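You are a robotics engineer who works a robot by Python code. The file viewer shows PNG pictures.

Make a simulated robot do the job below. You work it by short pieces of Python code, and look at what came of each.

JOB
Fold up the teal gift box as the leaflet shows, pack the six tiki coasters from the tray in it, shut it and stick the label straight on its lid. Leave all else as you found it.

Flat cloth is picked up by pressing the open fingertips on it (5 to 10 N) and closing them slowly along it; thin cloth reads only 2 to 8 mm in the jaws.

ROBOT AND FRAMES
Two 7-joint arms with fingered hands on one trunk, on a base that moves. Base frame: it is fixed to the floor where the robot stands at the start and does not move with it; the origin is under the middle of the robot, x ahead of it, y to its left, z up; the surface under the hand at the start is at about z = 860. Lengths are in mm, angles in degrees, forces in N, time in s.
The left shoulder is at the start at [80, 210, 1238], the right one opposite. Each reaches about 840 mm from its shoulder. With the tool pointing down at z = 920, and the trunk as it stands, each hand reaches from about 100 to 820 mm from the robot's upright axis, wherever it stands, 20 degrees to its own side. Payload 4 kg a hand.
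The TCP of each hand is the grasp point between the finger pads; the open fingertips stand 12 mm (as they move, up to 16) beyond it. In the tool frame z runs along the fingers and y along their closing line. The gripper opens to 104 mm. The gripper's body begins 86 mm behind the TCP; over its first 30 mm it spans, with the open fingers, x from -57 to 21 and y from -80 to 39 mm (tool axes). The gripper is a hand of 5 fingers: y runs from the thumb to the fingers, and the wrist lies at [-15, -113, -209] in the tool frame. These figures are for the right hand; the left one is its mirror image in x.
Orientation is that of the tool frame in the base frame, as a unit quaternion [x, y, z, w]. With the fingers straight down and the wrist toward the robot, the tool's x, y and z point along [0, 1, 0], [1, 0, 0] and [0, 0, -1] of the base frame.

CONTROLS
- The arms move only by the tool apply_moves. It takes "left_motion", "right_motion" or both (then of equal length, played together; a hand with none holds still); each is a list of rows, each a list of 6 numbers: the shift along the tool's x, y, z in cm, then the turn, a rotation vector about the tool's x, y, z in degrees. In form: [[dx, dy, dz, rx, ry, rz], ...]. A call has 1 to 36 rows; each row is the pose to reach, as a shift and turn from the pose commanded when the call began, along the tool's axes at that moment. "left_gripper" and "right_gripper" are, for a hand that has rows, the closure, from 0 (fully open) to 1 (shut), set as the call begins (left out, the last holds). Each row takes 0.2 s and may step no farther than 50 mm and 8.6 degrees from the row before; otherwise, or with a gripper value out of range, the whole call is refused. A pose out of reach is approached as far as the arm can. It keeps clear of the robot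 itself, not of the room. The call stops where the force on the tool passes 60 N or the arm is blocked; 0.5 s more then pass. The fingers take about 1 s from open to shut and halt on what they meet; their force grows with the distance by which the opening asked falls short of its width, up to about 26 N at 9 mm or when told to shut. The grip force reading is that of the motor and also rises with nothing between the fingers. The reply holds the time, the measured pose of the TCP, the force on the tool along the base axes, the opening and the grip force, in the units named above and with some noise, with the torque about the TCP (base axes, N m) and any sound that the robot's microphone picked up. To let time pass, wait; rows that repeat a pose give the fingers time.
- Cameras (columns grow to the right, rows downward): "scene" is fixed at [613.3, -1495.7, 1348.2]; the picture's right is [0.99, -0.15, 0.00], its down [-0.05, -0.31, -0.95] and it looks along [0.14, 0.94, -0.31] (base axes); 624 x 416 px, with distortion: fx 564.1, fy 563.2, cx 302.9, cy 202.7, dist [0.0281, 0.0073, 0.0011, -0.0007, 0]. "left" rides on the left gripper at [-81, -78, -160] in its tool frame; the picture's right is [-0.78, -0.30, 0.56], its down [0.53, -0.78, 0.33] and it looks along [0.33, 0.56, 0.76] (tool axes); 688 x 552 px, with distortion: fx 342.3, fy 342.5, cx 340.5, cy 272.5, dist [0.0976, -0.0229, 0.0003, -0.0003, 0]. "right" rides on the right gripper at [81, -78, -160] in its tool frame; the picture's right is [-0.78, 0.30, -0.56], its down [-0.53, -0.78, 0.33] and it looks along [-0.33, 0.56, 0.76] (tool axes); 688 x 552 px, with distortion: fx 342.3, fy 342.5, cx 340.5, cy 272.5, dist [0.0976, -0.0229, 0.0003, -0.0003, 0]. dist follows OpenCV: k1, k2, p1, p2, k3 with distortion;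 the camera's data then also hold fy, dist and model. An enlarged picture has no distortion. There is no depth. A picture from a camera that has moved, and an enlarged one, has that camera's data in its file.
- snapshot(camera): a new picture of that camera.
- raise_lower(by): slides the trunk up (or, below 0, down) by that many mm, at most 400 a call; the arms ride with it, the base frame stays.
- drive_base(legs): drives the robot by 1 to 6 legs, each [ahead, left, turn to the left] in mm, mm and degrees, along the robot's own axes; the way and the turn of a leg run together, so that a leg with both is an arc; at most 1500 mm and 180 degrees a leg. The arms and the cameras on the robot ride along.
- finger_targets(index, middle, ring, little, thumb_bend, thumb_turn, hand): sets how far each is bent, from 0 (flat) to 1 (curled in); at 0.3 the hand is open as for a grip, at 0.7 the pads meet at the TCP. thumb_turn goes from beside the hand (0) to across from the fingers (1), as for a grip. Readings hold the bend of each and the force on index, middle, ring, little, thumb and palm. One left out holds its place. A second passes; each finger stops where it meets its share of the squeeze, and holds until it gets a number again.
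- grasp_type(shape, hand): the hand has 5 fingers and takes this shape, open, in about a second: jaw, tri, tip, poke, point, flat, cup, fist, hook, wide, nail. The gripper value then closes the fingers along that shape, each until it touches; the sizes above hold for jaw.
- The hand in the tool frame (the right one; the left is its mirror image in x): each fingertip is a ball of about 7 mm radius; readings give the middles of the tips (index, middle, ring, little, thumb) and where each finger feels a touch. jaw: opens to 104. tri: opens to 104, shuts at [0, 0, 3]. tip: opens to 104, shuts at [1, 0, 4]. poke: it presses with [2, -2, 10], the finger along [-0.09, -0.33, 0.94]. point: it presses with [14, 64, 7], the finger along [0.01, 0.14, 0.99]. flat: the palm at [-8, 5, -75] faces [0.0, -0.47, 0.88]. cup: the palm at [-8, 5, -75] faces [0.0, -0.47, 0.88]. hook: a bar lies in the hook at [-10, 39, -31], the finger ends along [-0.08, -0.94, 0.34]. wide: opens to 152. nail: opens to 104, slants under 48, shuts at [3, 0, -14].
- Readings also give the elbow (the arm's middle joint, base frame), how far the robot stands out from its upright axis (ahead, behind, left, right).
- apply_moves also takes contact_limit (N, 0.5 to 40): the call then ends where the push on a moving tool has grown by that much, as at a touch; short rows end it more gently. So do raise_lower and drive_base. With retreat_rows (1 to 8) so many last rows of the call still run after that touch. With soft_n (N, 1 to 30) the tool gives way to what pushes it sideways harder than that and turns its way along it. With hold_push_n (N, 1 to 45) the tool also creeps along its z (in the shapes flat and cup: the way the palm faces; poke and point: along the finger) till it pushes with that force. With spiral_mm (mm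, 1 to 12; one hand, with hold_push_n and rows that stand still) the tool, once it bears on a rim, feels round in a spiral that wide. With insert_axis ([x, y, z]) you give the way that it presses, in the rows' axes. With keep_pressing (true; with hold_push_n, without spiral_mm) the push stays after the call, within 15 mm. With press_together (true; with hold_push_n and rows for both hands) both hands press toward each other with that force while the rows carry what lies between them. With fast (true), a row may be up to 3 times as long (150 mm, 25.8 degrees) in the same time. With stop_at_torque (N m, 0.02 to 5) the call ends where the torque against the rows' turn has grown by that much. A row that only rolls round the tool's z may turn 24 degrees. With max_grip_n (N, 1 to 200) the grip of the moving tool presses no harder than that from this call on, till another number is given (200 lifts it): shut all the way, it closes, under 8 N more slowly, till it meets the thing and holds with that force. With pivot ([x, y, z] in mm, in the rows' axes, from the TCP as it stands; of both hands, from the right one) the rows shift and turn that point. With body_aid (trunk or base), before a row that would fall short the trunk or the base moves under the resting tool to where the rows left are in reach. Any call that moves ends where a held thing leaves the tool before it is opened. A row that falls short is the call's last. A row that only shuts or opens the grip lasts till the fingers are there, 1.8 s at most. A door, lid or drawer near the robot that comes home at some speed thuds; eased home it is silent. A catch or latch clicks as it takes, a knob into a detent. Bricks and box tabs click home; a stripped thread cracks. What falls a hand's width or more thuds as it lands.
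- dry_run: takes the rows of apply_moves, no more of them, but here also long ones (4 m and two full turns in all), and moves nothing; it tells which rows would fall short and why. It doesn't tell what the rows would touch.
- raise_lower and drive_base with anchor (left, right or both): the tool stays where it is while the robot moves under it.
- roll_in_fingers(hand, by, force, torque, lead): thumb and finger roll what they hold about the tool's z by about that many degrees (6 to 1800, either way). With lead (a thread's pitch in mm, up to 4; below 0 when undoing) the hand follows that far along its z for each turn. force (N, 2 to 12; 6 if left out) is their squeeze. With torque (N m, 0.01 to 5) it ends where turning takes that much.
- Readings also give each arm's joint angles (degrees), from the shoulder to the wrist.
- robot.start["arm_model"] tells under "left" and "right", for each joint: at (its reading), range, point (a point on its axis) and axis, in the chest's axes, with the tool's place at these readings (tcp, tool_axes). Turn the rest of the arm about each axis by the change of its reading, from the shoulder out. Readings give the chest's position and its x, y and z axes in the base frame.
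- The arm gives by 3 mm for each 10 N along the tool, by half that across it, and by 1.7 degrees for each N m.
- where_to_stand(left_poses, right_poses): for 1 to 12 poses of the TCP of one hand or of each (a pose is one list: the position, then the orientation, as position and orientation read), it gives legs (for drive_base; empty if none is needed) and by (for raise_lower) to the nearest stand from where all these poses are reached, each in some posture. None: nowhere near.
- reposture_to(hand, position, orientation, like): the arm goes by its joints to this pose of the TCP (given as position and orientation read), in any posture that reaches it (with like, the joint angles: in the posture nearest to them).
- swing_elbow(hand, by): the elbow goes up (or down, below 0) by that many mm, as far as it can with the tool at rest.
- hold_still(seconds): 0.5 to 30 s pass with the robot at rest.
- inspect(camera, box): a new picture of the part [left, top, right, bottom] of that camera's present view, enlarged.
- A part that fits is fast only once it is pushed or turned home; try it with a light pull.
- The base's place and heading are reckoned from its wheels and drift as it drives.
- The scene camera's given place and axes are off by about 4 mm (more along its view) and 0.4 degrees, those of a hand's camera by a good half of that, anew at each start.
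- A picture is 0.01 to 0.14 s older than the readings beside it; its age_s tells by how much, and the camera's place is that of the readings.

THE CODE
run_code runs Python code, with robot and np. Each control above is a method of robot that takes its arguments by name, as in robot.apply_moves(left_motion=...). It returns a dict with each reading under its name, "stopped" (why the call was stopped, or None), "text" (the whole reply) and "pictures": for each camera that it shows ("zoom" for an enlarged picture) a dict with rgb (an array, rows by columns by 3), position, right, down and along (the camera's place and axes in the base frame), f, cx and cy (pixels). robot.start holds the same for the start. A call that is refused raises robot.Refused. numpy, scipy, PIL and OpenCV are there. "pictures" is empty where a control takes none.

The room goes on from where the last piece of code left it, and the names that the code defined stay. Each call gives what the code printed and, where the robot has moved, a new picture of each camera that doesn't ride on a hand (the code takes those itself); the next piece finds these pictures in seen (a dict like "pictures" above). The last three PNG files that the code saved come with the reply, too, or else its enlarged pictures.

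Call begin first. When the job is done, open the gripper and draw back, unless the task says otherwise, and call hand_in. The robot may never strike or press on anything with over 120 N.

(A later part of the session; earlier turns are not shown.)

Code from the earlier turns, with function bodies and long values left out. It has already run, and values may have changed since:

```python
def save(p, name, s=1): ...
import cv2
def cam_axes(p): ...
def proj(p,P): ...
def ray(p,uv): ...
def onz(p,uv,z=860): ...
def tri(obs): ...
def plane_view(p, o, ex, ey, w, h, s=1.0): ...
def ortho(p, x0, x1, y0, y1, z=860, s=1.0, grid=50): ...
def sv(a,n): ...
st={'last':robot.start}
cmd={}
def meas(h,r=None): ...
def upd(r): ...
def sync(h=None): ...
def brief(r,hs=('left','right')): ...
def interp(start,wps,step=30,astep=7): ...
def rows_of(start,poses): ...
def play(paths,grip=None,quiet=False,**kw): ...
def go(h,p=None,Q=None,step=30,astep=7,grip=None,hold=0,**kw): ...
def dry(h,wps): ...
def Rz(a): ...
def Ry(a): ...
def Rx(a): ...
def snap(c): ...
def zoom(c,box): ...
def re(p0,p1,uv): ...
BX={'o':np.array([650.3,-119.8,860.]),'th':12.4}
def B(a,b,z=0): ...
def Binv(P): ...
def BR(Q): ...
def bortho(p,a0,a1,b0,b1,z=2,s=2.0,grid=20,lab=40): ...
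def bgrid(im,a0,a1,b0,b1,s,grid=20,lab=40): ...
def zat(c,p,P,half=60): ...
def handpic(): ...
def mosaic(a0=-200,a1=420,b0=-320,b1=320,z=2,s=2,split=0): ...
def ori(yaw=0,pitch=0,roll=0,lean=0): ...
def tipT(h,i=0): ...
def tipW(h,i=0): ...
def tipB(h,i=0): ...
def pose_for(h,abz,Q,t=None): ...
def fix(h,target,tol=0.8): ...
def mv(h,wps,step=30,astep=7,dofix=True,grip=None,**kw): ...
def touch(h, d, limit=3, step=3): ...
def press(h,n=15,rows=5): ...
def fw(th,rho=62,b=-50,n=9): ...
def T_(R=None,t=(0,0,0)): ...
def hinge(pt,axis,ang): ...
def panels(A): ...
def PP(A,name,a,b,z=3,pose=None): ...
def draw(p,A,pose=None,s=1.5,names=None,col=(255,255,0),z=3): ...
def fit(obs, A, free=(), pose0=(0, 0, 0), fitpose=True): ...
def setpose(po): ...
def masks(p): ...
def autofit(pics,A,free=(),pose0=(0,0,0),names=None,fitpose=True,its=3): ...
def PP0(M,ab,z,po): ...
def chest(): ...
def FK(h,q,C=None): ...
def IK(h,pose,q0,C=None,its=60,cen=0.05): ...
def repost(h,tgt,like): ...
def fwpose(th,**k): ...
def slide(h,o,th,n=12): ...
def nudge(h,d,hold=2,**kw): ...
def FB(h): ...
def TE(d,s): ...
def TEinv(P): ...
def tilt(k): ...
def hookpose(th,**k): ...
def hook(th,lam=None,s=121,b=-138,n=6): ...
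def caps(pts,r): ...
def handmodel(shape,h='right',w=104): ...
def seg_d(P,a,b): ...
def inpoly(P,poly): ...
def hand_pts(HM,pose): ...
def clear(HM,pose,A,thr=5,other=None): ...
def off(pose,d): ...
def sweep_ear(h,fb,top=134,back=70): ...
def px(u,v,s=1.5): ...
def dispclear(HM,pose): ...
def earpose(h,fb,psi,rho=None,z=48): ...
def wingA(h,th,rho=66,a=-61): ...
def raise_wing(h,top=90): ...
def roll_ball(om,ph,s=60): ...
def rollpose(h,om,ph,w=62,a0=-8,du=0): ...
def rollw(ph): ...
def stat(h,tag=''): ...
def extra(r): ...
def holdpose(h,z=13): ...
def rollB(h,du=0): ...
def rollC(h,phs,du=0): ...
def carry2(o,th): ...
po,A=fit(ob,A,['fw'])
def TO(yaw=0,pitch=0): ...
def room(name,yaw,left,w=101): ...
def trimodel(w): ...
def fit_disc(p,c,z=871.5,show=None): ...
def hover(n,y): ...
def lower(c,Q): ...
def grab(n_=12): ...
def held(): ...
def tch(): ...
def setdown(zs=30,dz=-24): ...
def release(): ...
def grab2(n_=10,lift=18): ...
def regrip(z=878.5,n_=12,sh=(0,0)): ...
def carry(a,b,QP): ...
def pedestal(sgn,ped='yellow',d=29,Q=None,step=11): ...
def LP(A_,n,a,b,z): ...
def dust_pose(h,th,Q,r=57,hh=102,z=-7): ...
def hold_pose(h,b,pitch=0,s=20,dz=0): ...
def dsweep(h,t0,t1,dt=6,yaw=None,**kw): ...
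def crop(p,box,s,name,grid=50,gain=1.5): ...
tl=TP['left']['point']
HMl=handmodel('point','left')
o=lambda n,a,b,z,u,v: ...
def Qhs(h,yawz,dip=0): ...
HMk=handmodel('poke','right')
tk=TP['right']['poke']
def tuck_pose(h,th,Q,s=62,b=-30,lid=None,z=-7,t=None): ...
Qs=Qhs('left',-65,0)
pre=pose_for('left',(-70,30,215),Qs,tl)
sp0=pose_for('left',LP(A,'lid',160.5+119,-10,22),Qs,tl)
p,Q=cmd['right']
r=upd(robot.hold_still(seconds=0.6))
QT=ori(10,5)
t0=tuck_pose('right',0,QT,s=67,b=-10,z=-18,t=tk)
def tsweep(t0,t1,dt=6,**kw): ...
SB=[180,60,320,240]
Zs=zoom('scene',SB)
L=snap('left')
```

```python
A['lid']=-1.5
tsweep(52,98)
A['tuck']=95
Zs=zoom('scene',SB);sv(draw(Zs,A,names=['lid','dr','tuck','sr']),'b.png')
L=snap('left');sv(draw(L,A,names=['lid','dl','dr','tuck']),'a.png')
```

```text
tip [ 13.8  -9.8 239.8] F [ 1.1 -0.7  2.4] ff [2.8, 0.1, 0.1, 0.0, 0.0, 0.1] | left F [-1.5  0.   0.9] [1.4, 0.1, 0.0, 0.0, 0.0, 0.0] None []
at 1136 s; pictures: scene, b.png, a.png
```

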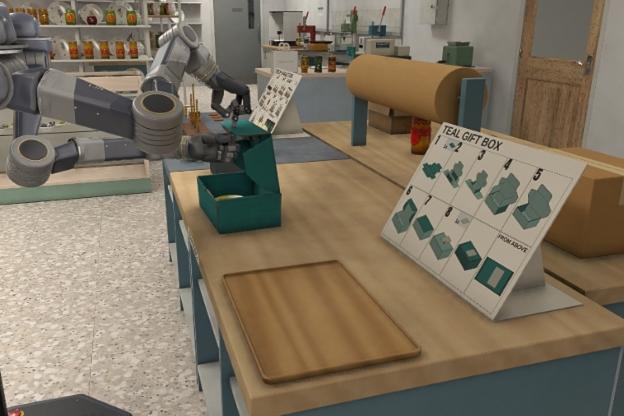

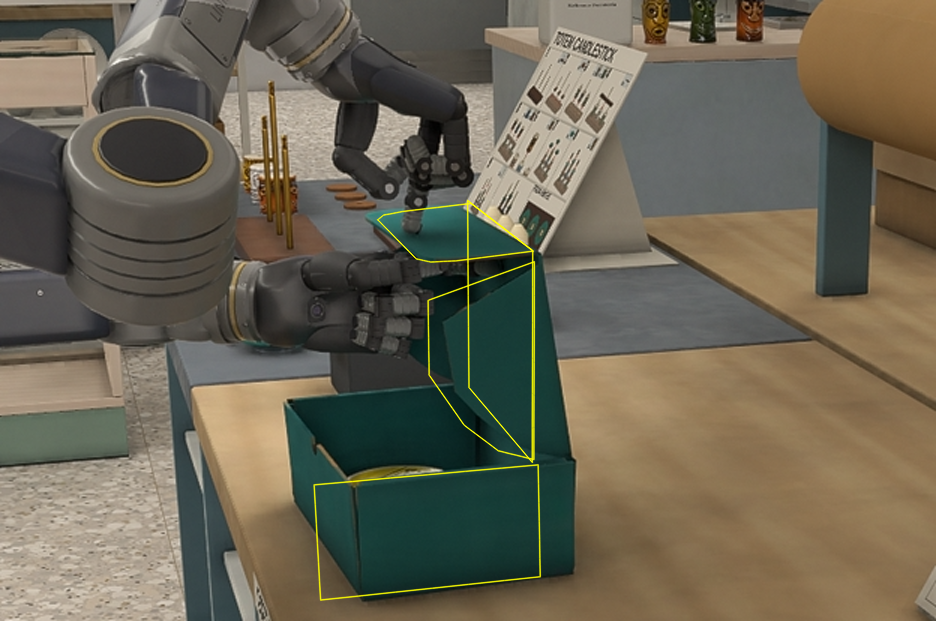

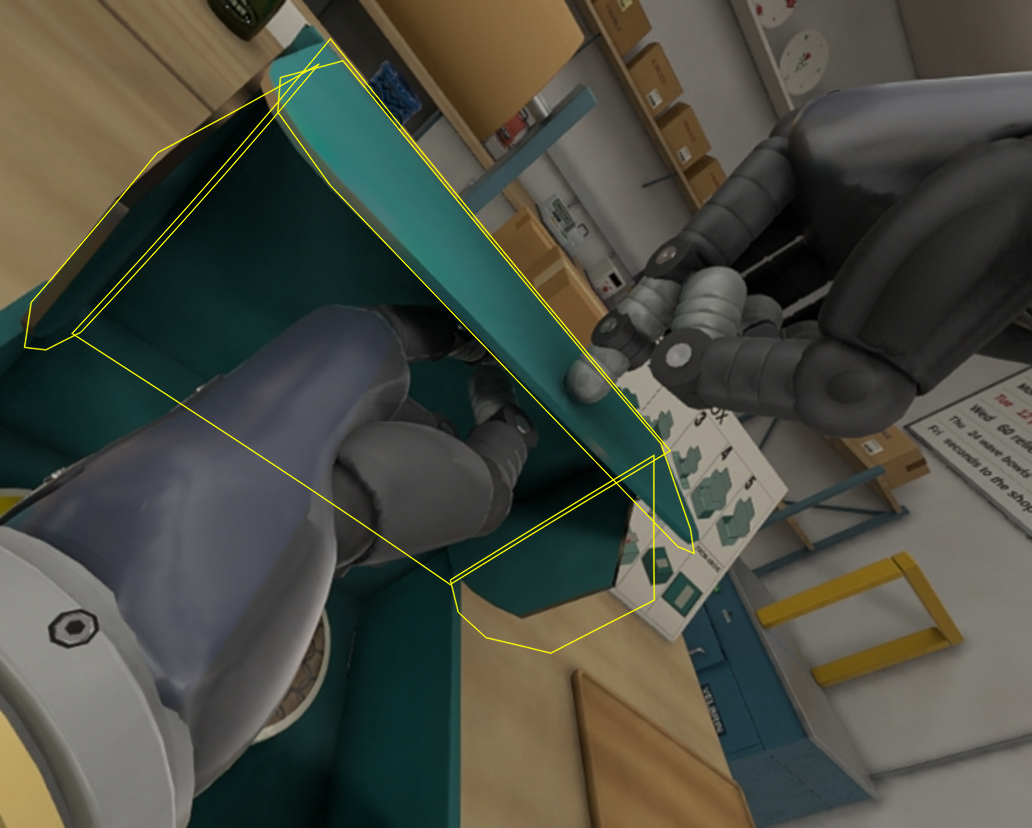

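```python
r=nudge('right',[0,0,-6],step=3,hold=3);print(FB('right'),FB('left'))
p,Q=cmd['right']
mv('right',[(p+Rz(BX['th']).apply([5,0,30]),Q),(p+Rz(BX['th']).apply([25,0,65]),Q),(p+Rz(BX['th']).apply([25,0,110]),Q)],step=12,dofix=False)
mv('left',[pose_for('left',(-60,20,205),Qs,tl)],step=15,dofix=False)
mv('right',[(B(-20,-150,340),ori(30,10)),(B(-40,-230,230),ori(60,25))])
R=snap('right');L=snap('left')
Zs=zoom('scene',SB);save(Zs,'c.png')
crop(R,(0,40,560,420),2,'a.png');save(L,'b.png')
```

```text
[-1.2  0.7  3.6] [-0.1  0.8  0.3]
right tip [ 42.9  -8.6 341.2] F [-1.2 -0.   0.6] J [ 10.6  92.  -55.9  78.1  50.  -95.9  44.1] elbow [-167.6 -286.5  377. ]
left tip [-61.3  20.  208.1] F [ 0.6 -0.6  0.8] J [ 74.9 -58.5 -46.6 121.   57.1 -64.2 -15.3] elbow [-544.4  -44.3  234.3]
right tip [ -40.8 -226.   229.6] F [-0.3  0.1  0. ] J [ 56.6  50.1 -39.2  92.5  90.1 -88.5 -44.4] elbow [-346.1 -403.3  176.2]
at 1146 s; pictures: scene, c.png, a.png, b.png
```

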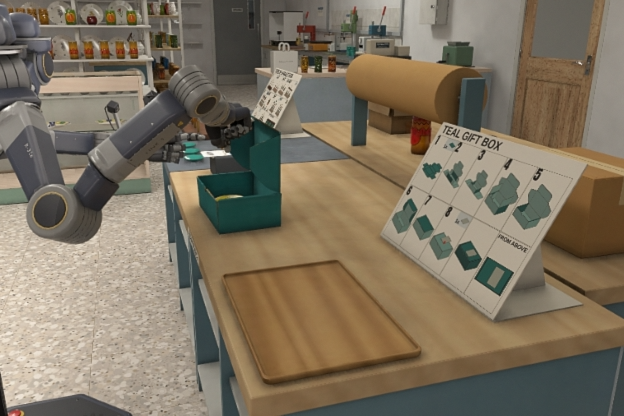

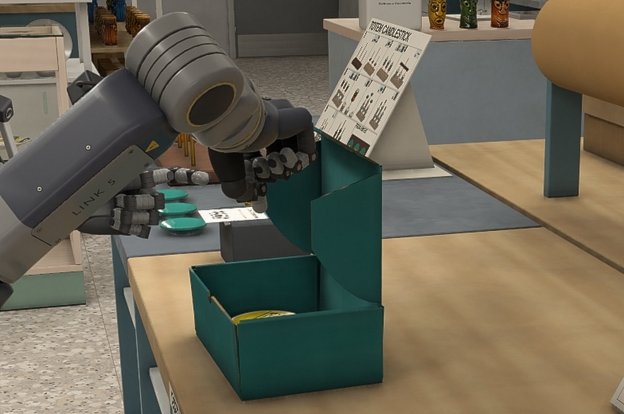

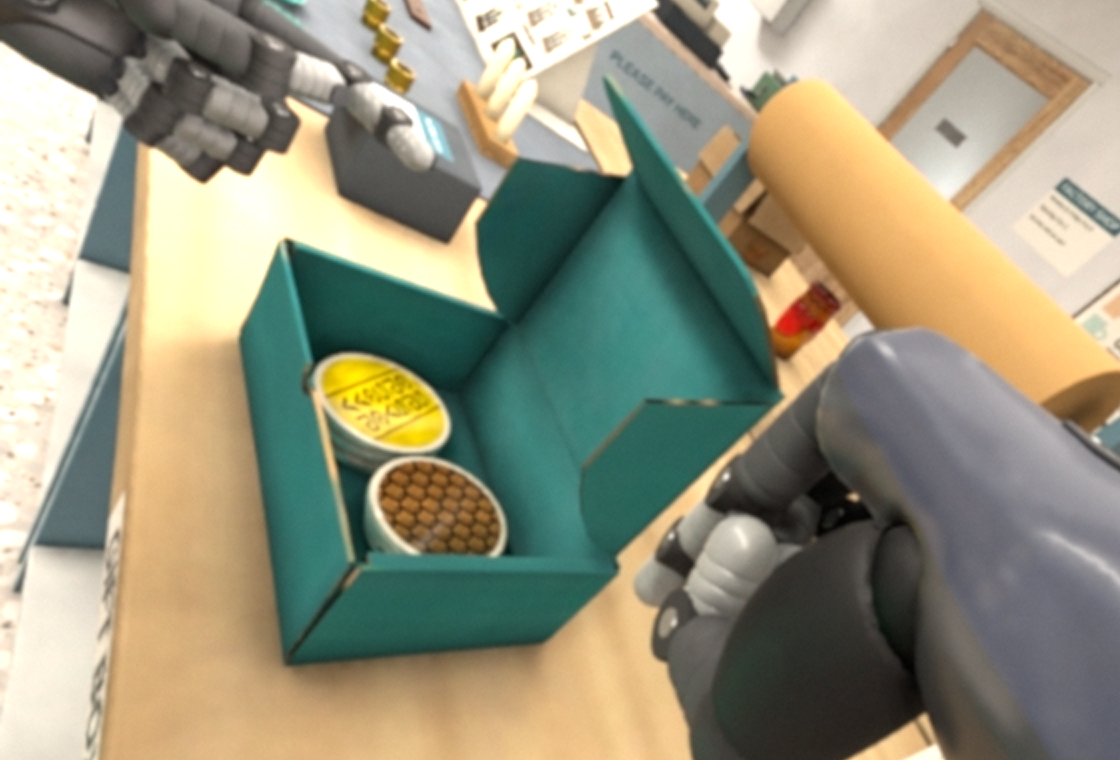

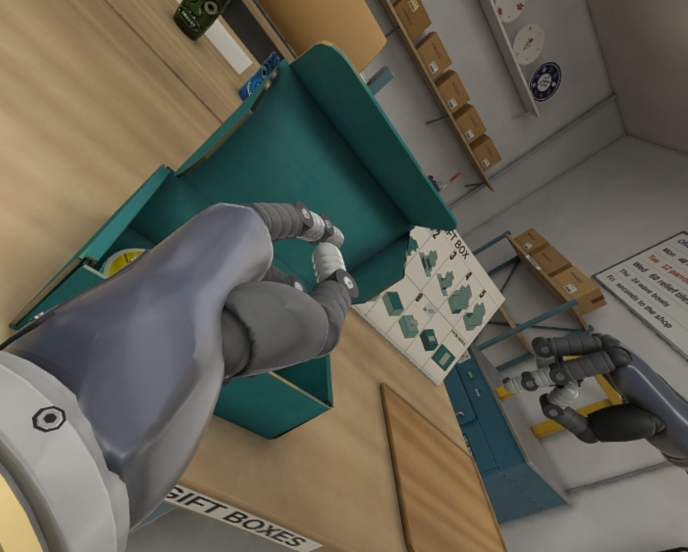

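```python
o=lambda n,a,b,z,u,v:(R,2,n,a,b,z,(u,v+80))
obs=[o('sr',-78,-118,0,286,665),o('sr',78,-118,0,545,641),o('sr',-78,-201.5,0,360,567),o('sr',78,-201.5,0,616,570),o('sl',-78,118,0,239,338),o('sl',-78,201.5,0,287,238),o('sl',78,201.5,0,503,317),o('dr',279,-180,3,645,400),o('dr',227,-180,3,582,467),o('dl',279,180,3,519,157),o('lid',311,-106.5,1.5,780,397),o('tuck',383,92,1.5,608,75)]
A['tuck']=50
po,AA=fit(obs,A,free=('lid','dr','dl','tuck'),pose0=(20,0,4))
setpose(po);A.update({k:AA[k] for k in('lid','tuck')})
sv(draw(R,A),'a.png');sv(draw(L,A,names=['lid','dl','dr','tuck','sr','fw','sl']),'b.png');sv(draw(Zs,A,names=['lid','dr','tuck','sr']),'c.png')
```

```text
pose [19.3  2.   4.1] {'lid': -1.6, 'dr': 91.7, 'dl': 92.7, 'tuck': 57.8} res mm [-1.   0.4  0.2  1.1  0.5  0.4  2.3  1.1 -1.6 -2.2 -1.  -1.1  5.  -1.   0.8 -0.6  0.4  0.1 -0.4  0.2  0.7 -1.8 -0.3 -0.5]
BX {'o': array([655.3, -92.1, 860. ]), 'th': np.float64(12.572863520555082)}
at 1146 s; pictures: a.png, b.png, c.png
```

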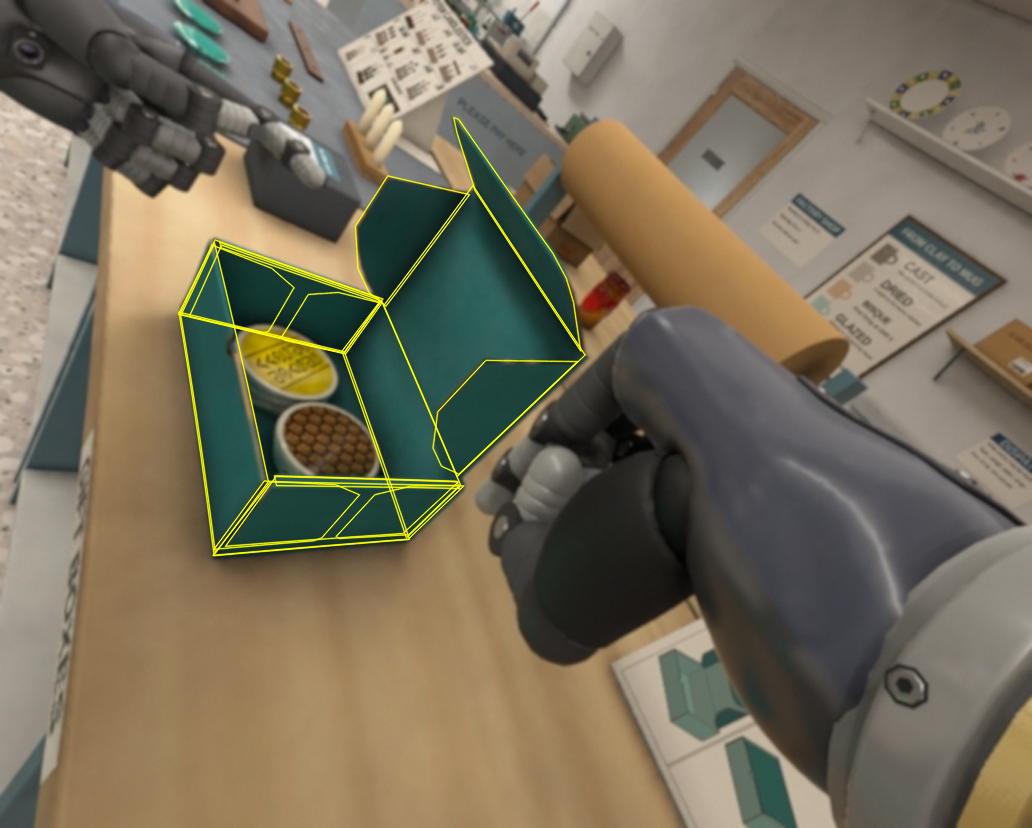

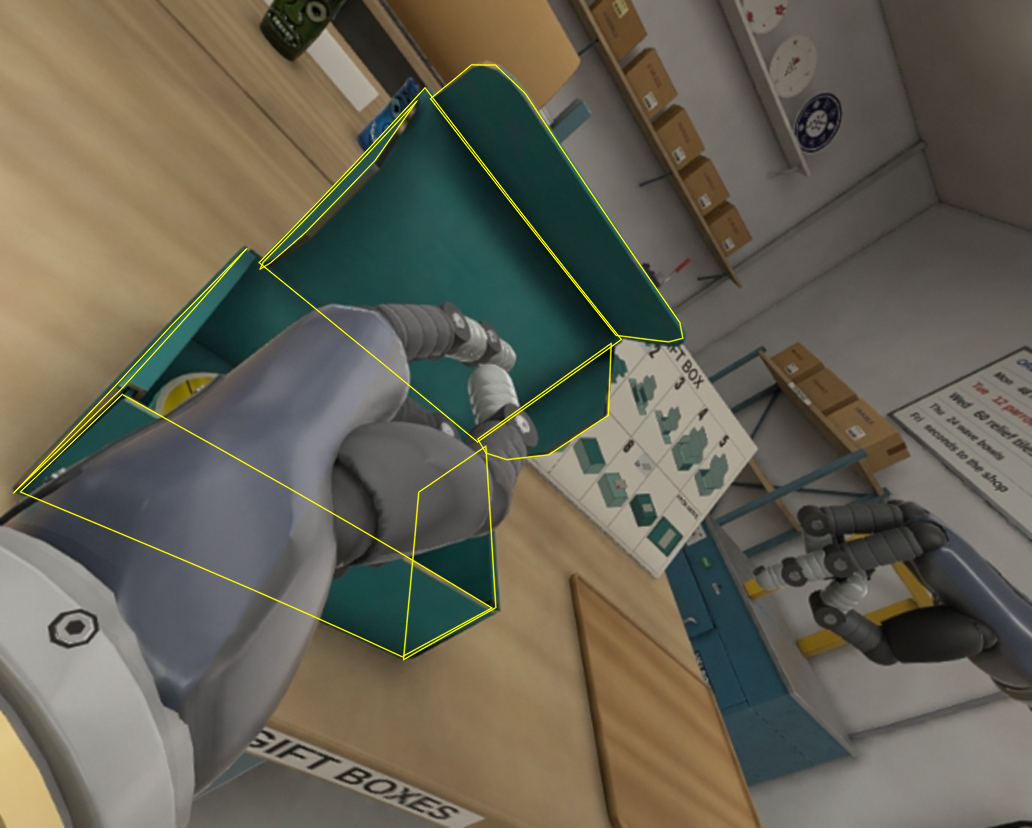

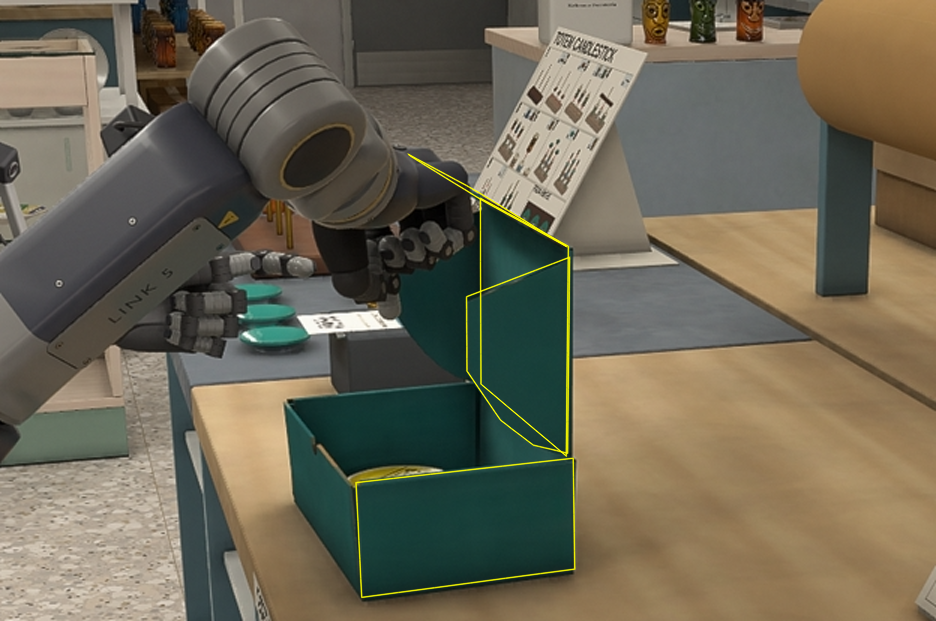

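```python
mv('left',[pose_for('left',(-100,130,225),Qs,tl),pose_for('left',(-70,230,230),ori(-55,40),tl)],astep=6,dofix=False)
def lid_pose(phi,Q,hh=132,b=-10,z=-7):
    return pose_for('right',LP({**A,'lid':phi},'lid',160.5+hh,b,z),Q,tk)
for yaw,pitch in[(45,0),(60,0),(70,5)]:
    Q=ori(yaw,pitch);print(yaw,pitch,dry('right',[off(lid_pose(-5,Q,140),[0,0,70])]+[lid_pose(t,Q,140) for t in(-5,20,45,62,90)])[:200].split('\n')[0])
    for t in(-6,0,20,45,62,90): print('  ',t,clear(HMk,lid_pose(t,Q,140),{**A,'lid':max(t,-1.6)},8))
print()
for yaw,pitch in[(-45,55),(-35,60),(-55,50)]:
    Q=ori(yaw,pitch);W=[(50,58),(50,80),(52,100),(58,104),(64,103)]
    print(yaw,pitch,dry('left',[tuck_pose('left',th,Q,s=56,b=10,lid=ph,t=tl) for ph,th in W])[:200].split('\n')[0])
    for ph,th in W: print('  ',ph,th,clear(HMl,tuck_pose('left',th,Q,s=56,b=10,lid=ph,t=tl),{**A,'lid':ph,'tuck':th},8,other=(HMk,lid_pose(ph,ori(55,0),135))))
for ph in(55,58,60,62,64,66,70,80,90):
    print(ph,[(th,np.round(LP({**A,'lid':ph,'tuck':th},'tuck',388,0,0)[[0,2]],1).tolist()) for th in(100,103,106)])
print('fw top inner',LP(A,'fw',-159.5,0,3))
```

```text
left tip [-68.6 230.9 231.5] F [-0.  -0.6  0.4] J [ 75.6  31.5 -41.   97.8  95.9 -86.9 -57.9] elbow [-433.1  378.7  117. ]
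45 0 every row is in reach
   -6 ['thumb-tuck 8']
   0 ['index-lid 6', 'index-tuck 6', 'tip-lid -0', 'tip-tuck 5', 'thumb-tuck 4']
   20 ['tip-lid -0', 'tip-tuck 5']
   45 ['tip-lid -0', 'tip-tuck 5']
   62 ['tip-lid -0', 'tip-tuck 5']
   90 ['tip-lid -0', 'tip-tuck 5']
60 0 every row is in reach
   -6 []
   0 ['index-lid 4', 'index-tuck 4', 'tip-lid -0', 'tip-tuck 3', 'thumb-tuck 6']
   20 ['tip-lid -0', 'tip-tuck 5']
   45 ['tip-lid -0', 'tip-tuck 5']
   62 ['tip-lid -0', 'tip-tuck 5']
   90 ['tip-lid -0', 'tip-tuck 5']
70 5 every row is in reach
   -6 []
   0 ['index-lid 3', 'index-tuck 3', 'tip-lid 0', 'tip-tuck 2', 'thumb-tuck 5']
   20 ['index-lid 7', 'index-tuck 7', 'tip-lid -0', 'tip-tuck 5']
   45 ['tip-lid -0', 'tip-tuck 5']
   62 ['tip-lid -0', 'tip-tuck 5']
   90 ['tip-lid -0', 'tip-tuck 5']

-45 55 every row is in reach
   50 58 ['tip-tuck 0', 'curl-tuck -10', 'thumb-tuck 5']
   50 80 ['tip-tuck 0', 'curl-tuck -4']
   52 100 ['tip-tuck -0', 'curl-tuck 0']
   58 104 ['tip-tuck -0', 'curl-fw 3', 'curl-tuck 2']
   64 103 ['tip-fw 6', 'tip-tuck -0', 'curl-fw -2', 'curl-tuck 3']
-35 60 every row is in reach
   50 58 ['tip-tuck 0', 'curl-tuck -6', 'thumb-tuck 7']
   50 80 ['tip-tuck 0', 'curl-tuck 2']
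   52 100 ['tip-tuck 0']
   58 104 ['tip-tuck -0']
   64 103 ['tip-fw 6', 'tip-tuck -0', 'curl-fw 7']
-55 50 every row is in reach
   50 58 ['tip-tuck 0', 'curl-tuck -9', 'thumb-tuck 2']
   50 80 ['tip-tuck 0', 'curl-tuck -10']
   52 100 ['tip-tuck -0', 'curl-tuck -10']
   58 104 ['tip-tuck -0', 'curl-fw 0', 'curl-tuck -10', 'curl-efl 6', 'curl-sl 6', 'curl-pl 1', 'curl-il 1', 'curl-dl 6']
   64 103 ['tip-fw 6', 'tip-tuck -0', 'curl-fw -9', 'curl-tuck -10', 'curl-efl 0', 'curl-sl 3', 'curl-pl 1', 'curl-il -1', 'curl-dl 7']
55 [(100, [-79.6, 100.5]), (103, [-75.9, 98.8]), (106, [-72.2, 97.4])]
58 [(100, [-80.2, 92.3]), (103, [-76.5, 90.8]), (106, [-72.7, 89.5])]
60 [(100, [-80.4, 86.7]), (103, [-76.6, 85.4]), (106, [-72.8, 84.3])]
62 [(100, [-80.4, 81.2]), (103, [-76.6, 80.0]), (106, [-72.7, 79.0])]
64 [(100, [-80.2, 75.7]), (103, [-76.4, 74.6]), (106, [-72.4, 73.8])]
66 [(100, [-79.9, 70.2]), (103, [-75.9, 69.3]), (106, [-72.0, 68.5])]
70 [(100, [-78.5, 59.2]), (103, [-74.5, 58.6]), (106, [-70.5, 58.1])]
80 [(100, [-71.8, 32.5]), (103, [-67.8, 32.5]), (106, [-63.8, 32.8])]
90 [(100, [-60.6, 7.3]), (103, [-56.7, 8.1]), (106, [-52.8, 9.0])]
fw top inner [-78.   0.  83.]
at 1150 s; pictures: scene
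```

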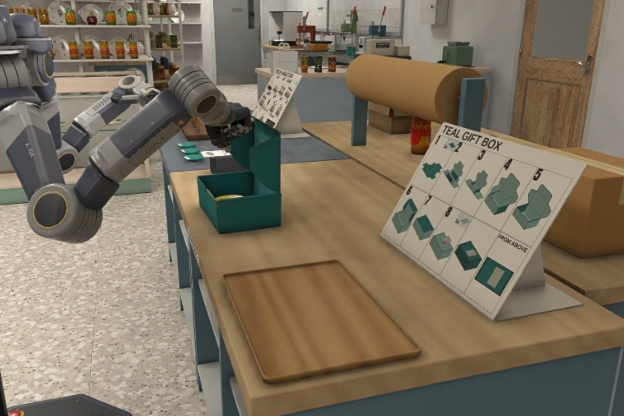

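```python
QL=ori(55,0)
l0=lid_pose(-1.6,QL,140,z=-19)
mv('right',[(B(40,-190,320),QL),off(l0,[0,0,90]),l0],step=25)
def lsweep(p0,p1,dp=4,hh=None):
    ps=np.linspace(p0,p1,int(np.ceil(abs(p1-p0)/dp))+1)
    W=[lid_pose(p,QL,np.interp(p,[0,40],[140,134]) if hh is None else hh) for p in ps]
    r=play({'right':interp(cmd['right'],W,10,5)+[W[-1]]*3},quiet=True)
    print('tip',tipB('right'),'F',FB('right'),'ff',r['right_finger forces'],r['stopped'],extra(r))
lsweep(-1,25)
A['lid']=25
SB=[180,100,300,245]
Zs=zoom('scene',SB);sv(draw(Zs,A,names=['lid','dr','tuck','sr']),'b.png')
L=snap('left');sv(np.clip(draw(L,A,names=['lid','dl','tuck'])*1.3,0,255).astype(np.uint8),'a.png')
```

```text
right tip [103.4 -10.9 222.9] F [ 0.1 -0.5 -0.4] J [  6.3  84.1 -54.9  41.6  77.2 -74.8 -30.2] elbow [-203.8 -245.9  335.1]
tip [ 25.1  -8.6 209.8] F [1.5 0.8 1. ] ff [2.0, 0.0, 0.0, 0.0, 0.1, 0.0] None []
at 1159 s; pictures: scene, b.png, a.png
```

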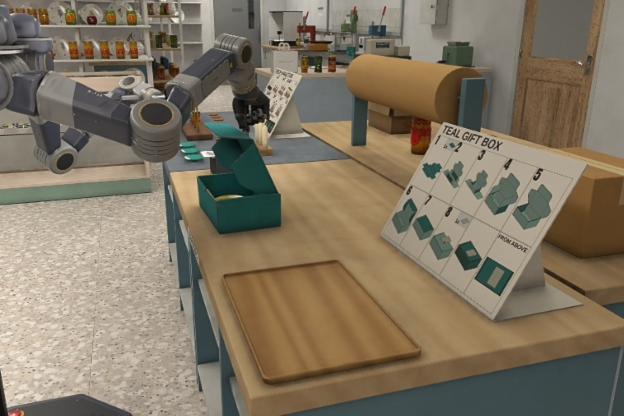

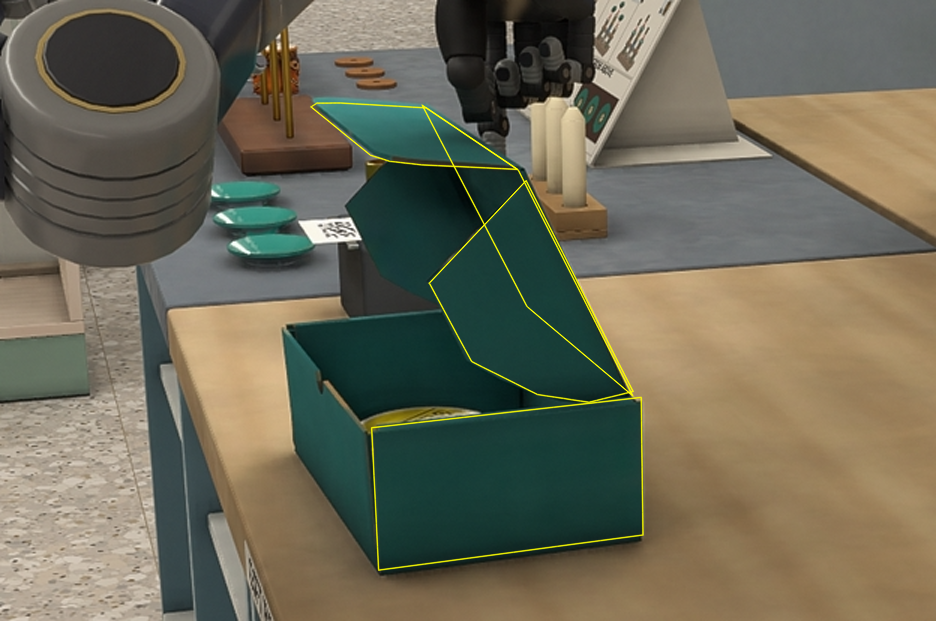

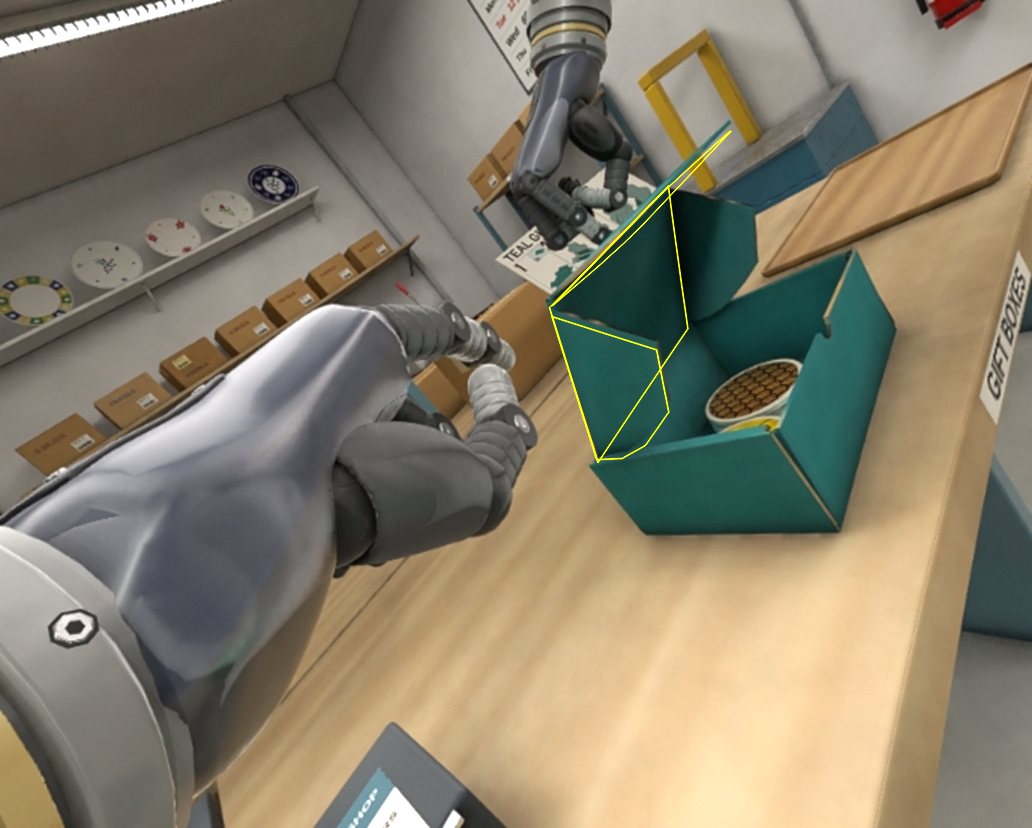

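```python
lsweep(26,30,2)
lsweep(31,35,2)
A['lid']=35
Zs=zoom('scene',[225,150,295,225]);save(Zs,'b.png')
Z=zoom('left',[350,160,620,380]);sv(np.clip(Z['rgb']*1.4,0,255).astype(np.uint8),'a.png')
```

```text
tip [ 14.4 -10.2 204.7] F [2.2 0.7 0.4] ff [1.9, 0.0, 0.1, 0.1, 0.0, 0.0] None []
tip [  1.3 -11.8 200.2] F [1.6 0.  0.7] ff [1.9, 0.1, 0.1, 0.0, 0.0, 0.1] None []
at 1162 s; pictures: scene, b.png, a.png
```

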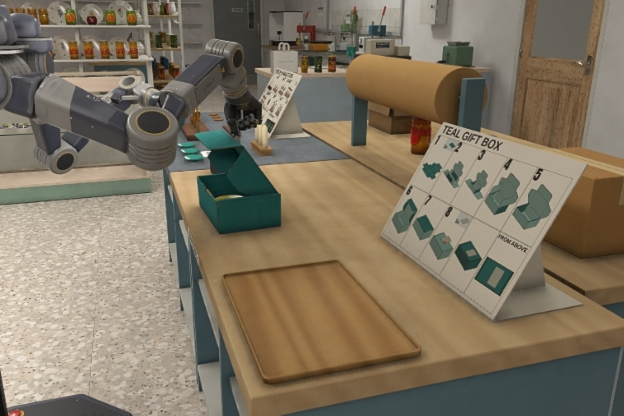

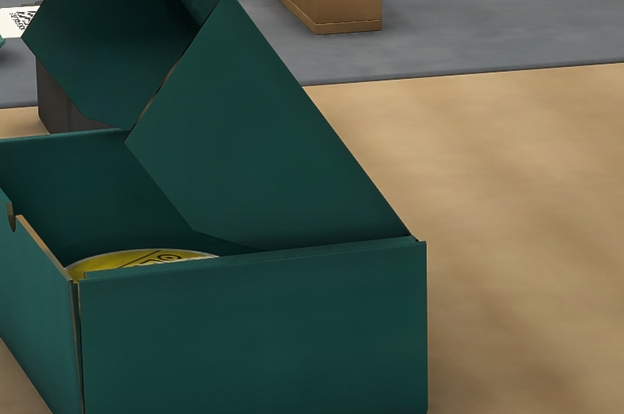

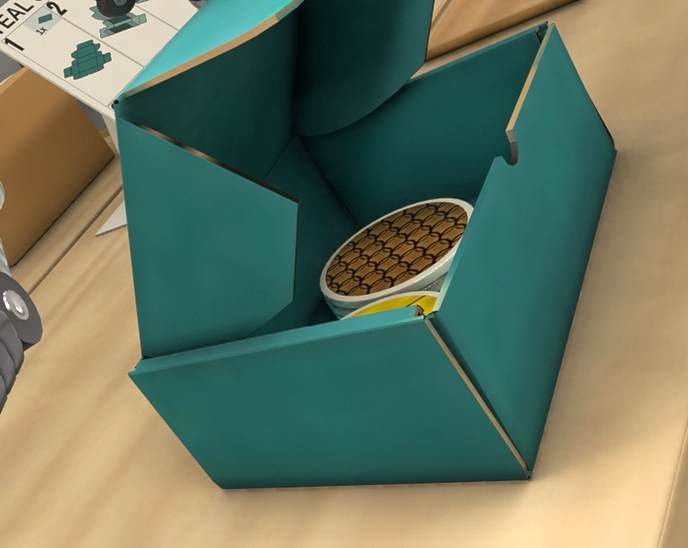

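```python
lsweep(37,51,3)
A['lid']=51
def QK(th): return ori(-25,np.interp(th,[58,100],[38,56]))
W=[(51,45),(51,58),(51,80),(52,100),(58,106),(64,105)]
print(dry('left',[tuck_pose('left',th,QK(th),s=57,b=10,lid=ph,t=tl) for ph,th in W])[:200].split('\n')[0])
for ph,th in W: print('  ',ph,th,clear(HMl,tuck_pose('left',th,QK(th),s=57,b=10,lid=ph,t=tl),{**A,'lid':ph,'tuck':max(th,58)},8,other=(HMk,lid_pose(ph,QL,134))))
Zs=zoom('scene',SB);sv(draw(Zs,A,names=['lid','dr','tuck','sr']),'b.png')
L=snap('left');sv(np.clip(draw(L,A,names=['lid','dl','tuck','fw','sl'])*1.3,0,255).astype(np.uint8),'a.png')
```

```text
tip [-23.8 -10.9 175.8] F [ 0.3 -0.9  1.5] ff [1.7, 0.0, 0.1, 0.1, 0.1, 0.0] None []
every row is in reach
   51 45 []
   51 58 ['tip-tuck 0']
   51 80 ['tip-tuck 0']
   52 100 ['tip-tuck 0']
   58 106 ['tip-tuck -0']
   64 105 ['tip-fw 4', 'tip-tuck -0']
at 1164 s; pictures: scene, b.png, a.png
```

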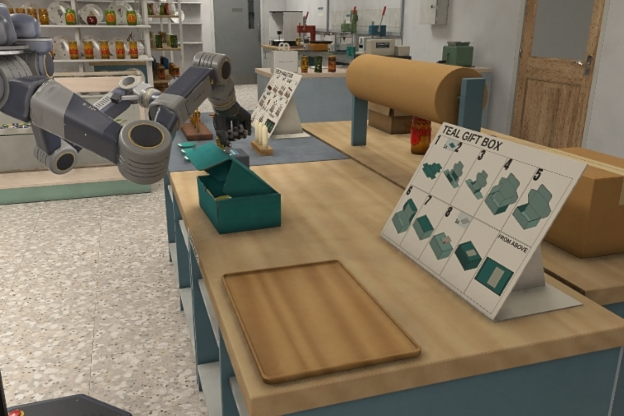

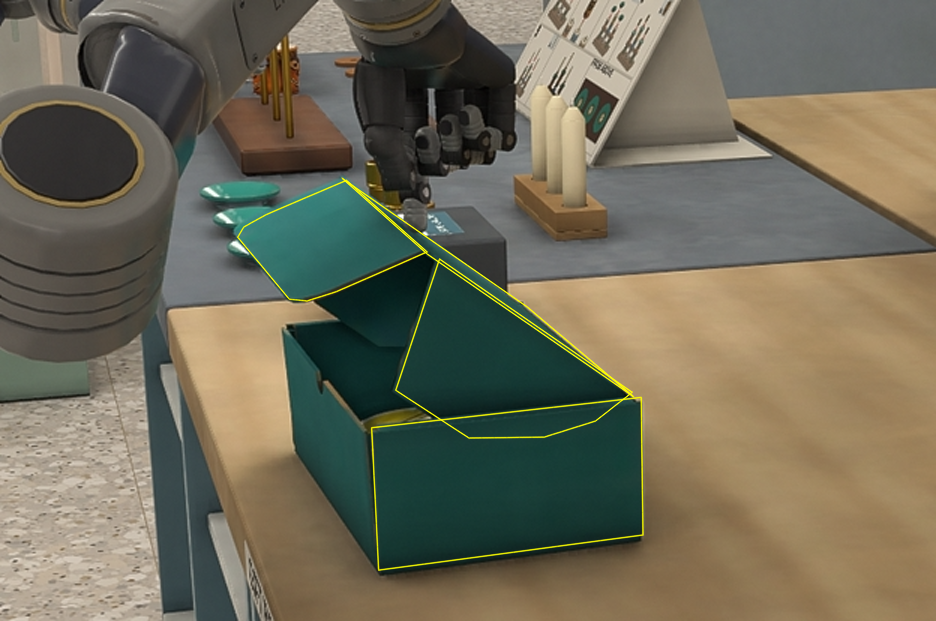

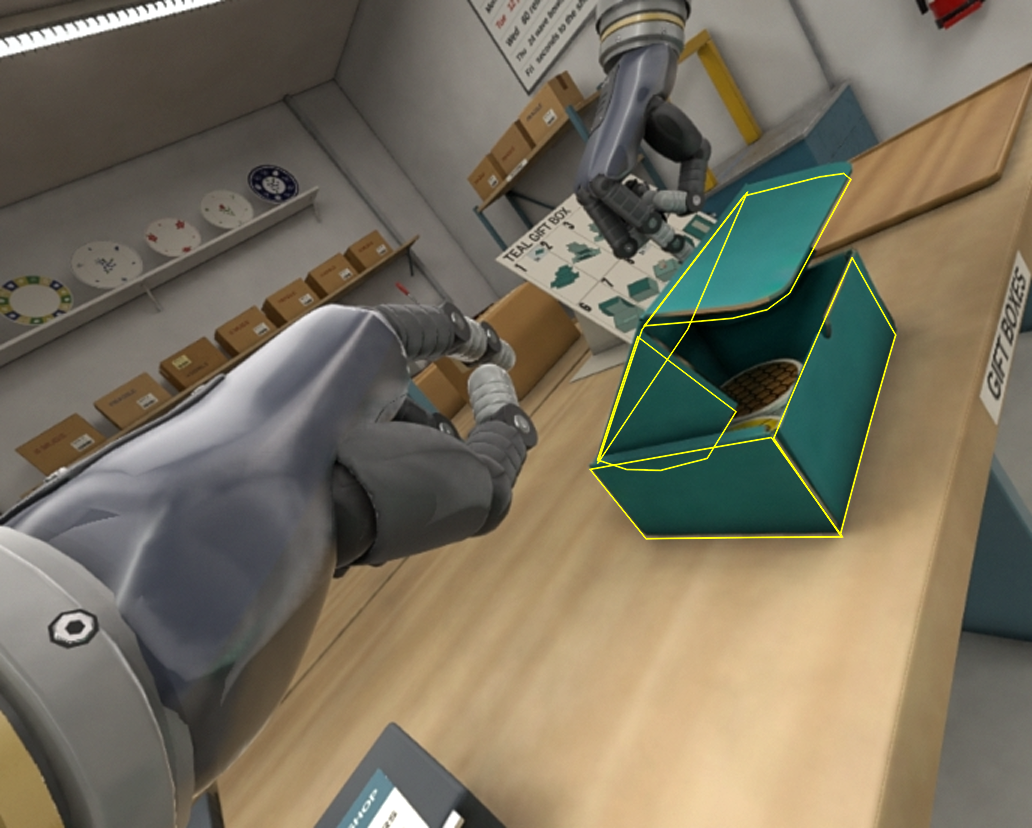

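```python
def kp(ph,th,s=57): return tuck_pose('left',th,QK(th),s=s,b=4,lid=ph,t=tl)
k0=kp(51,42)
mv('left',[pose_for('left',(-125,120,235),QK(42),tl),off(k0,[-10,0,30]),k0],step=22)
W=[kp(51,t) for t in np.arange(48,102.1,6)]
r=play({'left':interp(cmd['left'],W,7,4)+[W[-1]]*3},quiet=True)
print('tip',tipB('left'),'F',FB('left'),r['left_finger forces'],'right',FB('right'),r['right_finger forces'],r['stopped'],extra(r))
A['tuck']=100
SB2=[185,140,295,240]
Zs=zoom('scene',SB2);sv(draw(Zs,A,names=['lid','dr','tuck','sr'],z=0),'b.png')
L=snap('left');sv(np.clip(draw(L,A,names=['tuck','fw'],z=0)*1.3,0,255).astype(np.uint8),'a.png')
```

```text
L p [ 463.9   29.2 1059.4] cmd-p [0. 0. 0.] dR 0.0 F [-0.1  0.5  0.2] w 96.1 ff [0. 0. 0. 0. 0. 0.]
  >> left hand out of reach, approached as far as the arm can: row 7 (row 7: the arm would meet the robot's body; short by 5.0 mm and 1.0 degrees) | left joints allow a turn about the tool's z of: [280.0, 0.0]
left tip [-123.1  125.2  237.2] F [0.  0.5 0.2] J [ 77.5 -27.7 -46.7 144.4  42.7 -81.8 -53.4] elbow [-523.    98.8  121. ]
tip [-73.5   2.1 130.8] F [-2.2 -0.6  1.1] [2.2, 0.0, 0.0, 0.1, 0.0, 0.0] right [ 0.8 -0.4 -0.4] [0.1, 0.0, 0.1, 0.0, 0.0, 0.1] None []
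at 1175 s; pictures: scene, b.png, a.png
```

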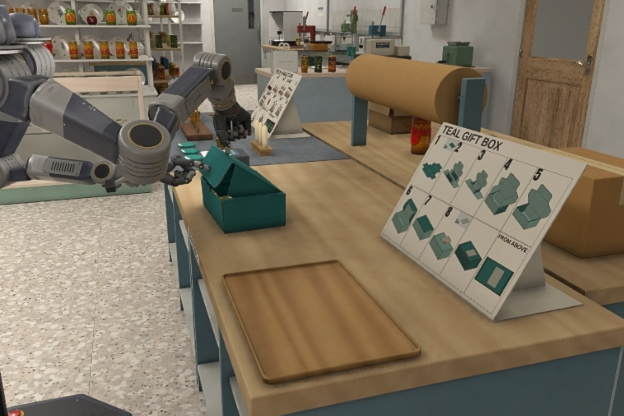

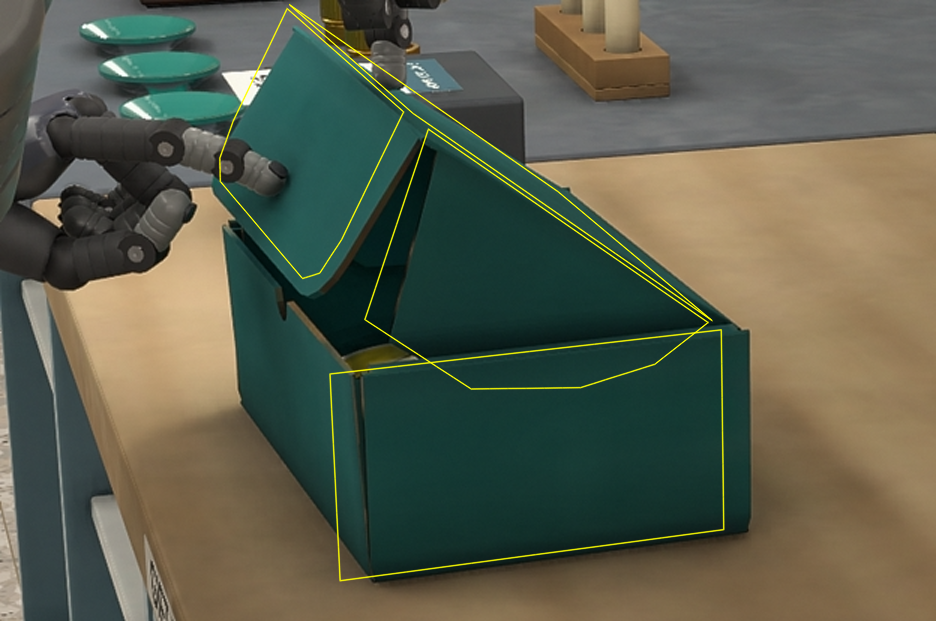

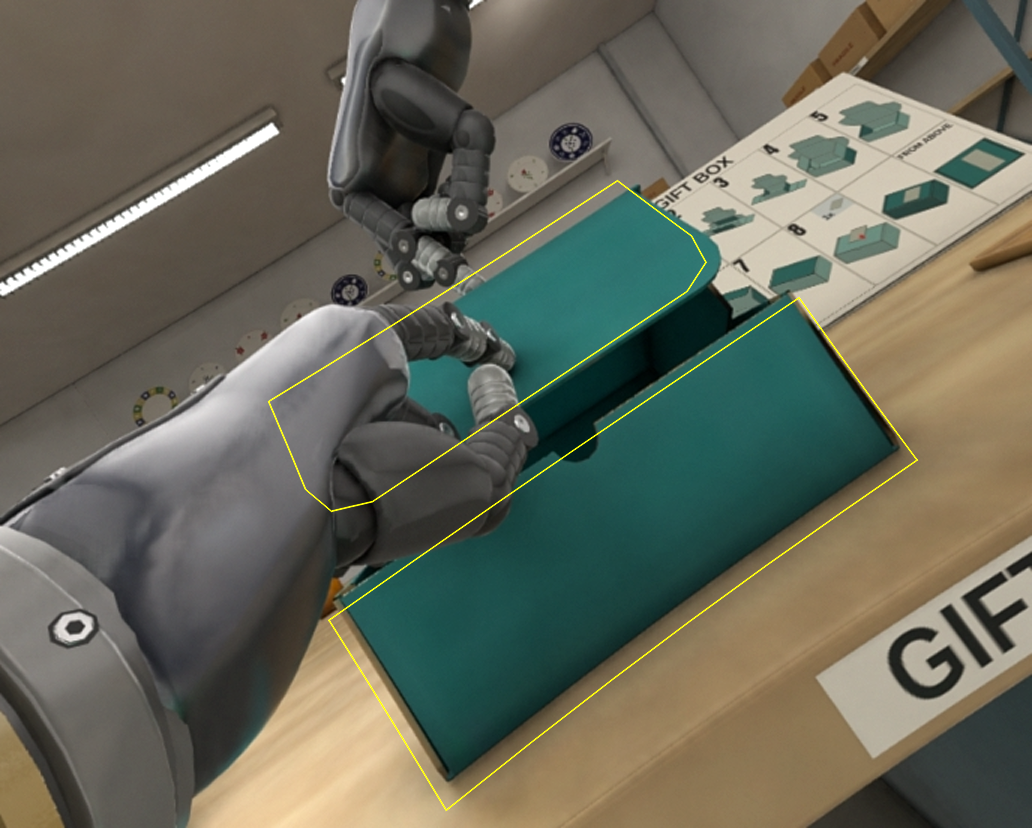

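```python
sv(np.clip(cv2.resize(Zs['rgb'],None,fx=1.5,fy=1.5,interpolation=cv2.INTER_CUBIC)*1.5,0,255).astype(np.uint8),'b.png')
oS=lambda n,a,b,z,u,v:(Zs,1.5,n,a,b,z,(u,v));oL=lambda n,a,b,z,u,v:(L,1.5,n,a,b,z,(u,v))
obs=[oS('sr',-78,-118,0,372,582),oS('sr',78,-118,0,749,531),oS('sr',-78,-201.5,0,362,376),oS('sr',78,-201.5,0,748,331),oS('tuck',311,101,0,293,26),oS('tuck',311,-101,0,420,137),oS('tuck',388,-79,0,303,293),
oL('fw',-78,115,0,449,779),oL('fw',-78,-115,0,896,449),oL('fw',-159.5,-115,0,789,294),oL('fw',-159.5,115,0,341,602)]
po,AA=fit(obs,A,free=('lid','tuck'),pose0=(10,0,0))
sv(draw(Zs,AA,po,names=['lid','dr','tuck','sr','fw'],z=0),'c.png');sv(np.clip(draw(L,AA,po,names=['tuck','fw'],z=0)*1.3,0,255).astype(np.uint8),'a.png')
print(st['last']['left_joint angles'],Binv(st['last']['left_elbow']))
```

```text
pose [10.8 -3.3  0.3] {'lid': 55.2, 'tuck': 90.9} res mm [-0.4 -0.9  1.5 -1.2 -0.2 -1.2  1.1 -1.   2.4  1.4 -0.4 -0.8 -0.2  0.4  3.3  2.9  2.7  3.1  0.2  3.5  1.6  1.7]
[-25.0, -19.3, -1.3, 105.2, 34.1, 9.0, -34.7] [-566.1  296.   102.9]
at 1175 s; pictures: b.png, c.png, a.png
```

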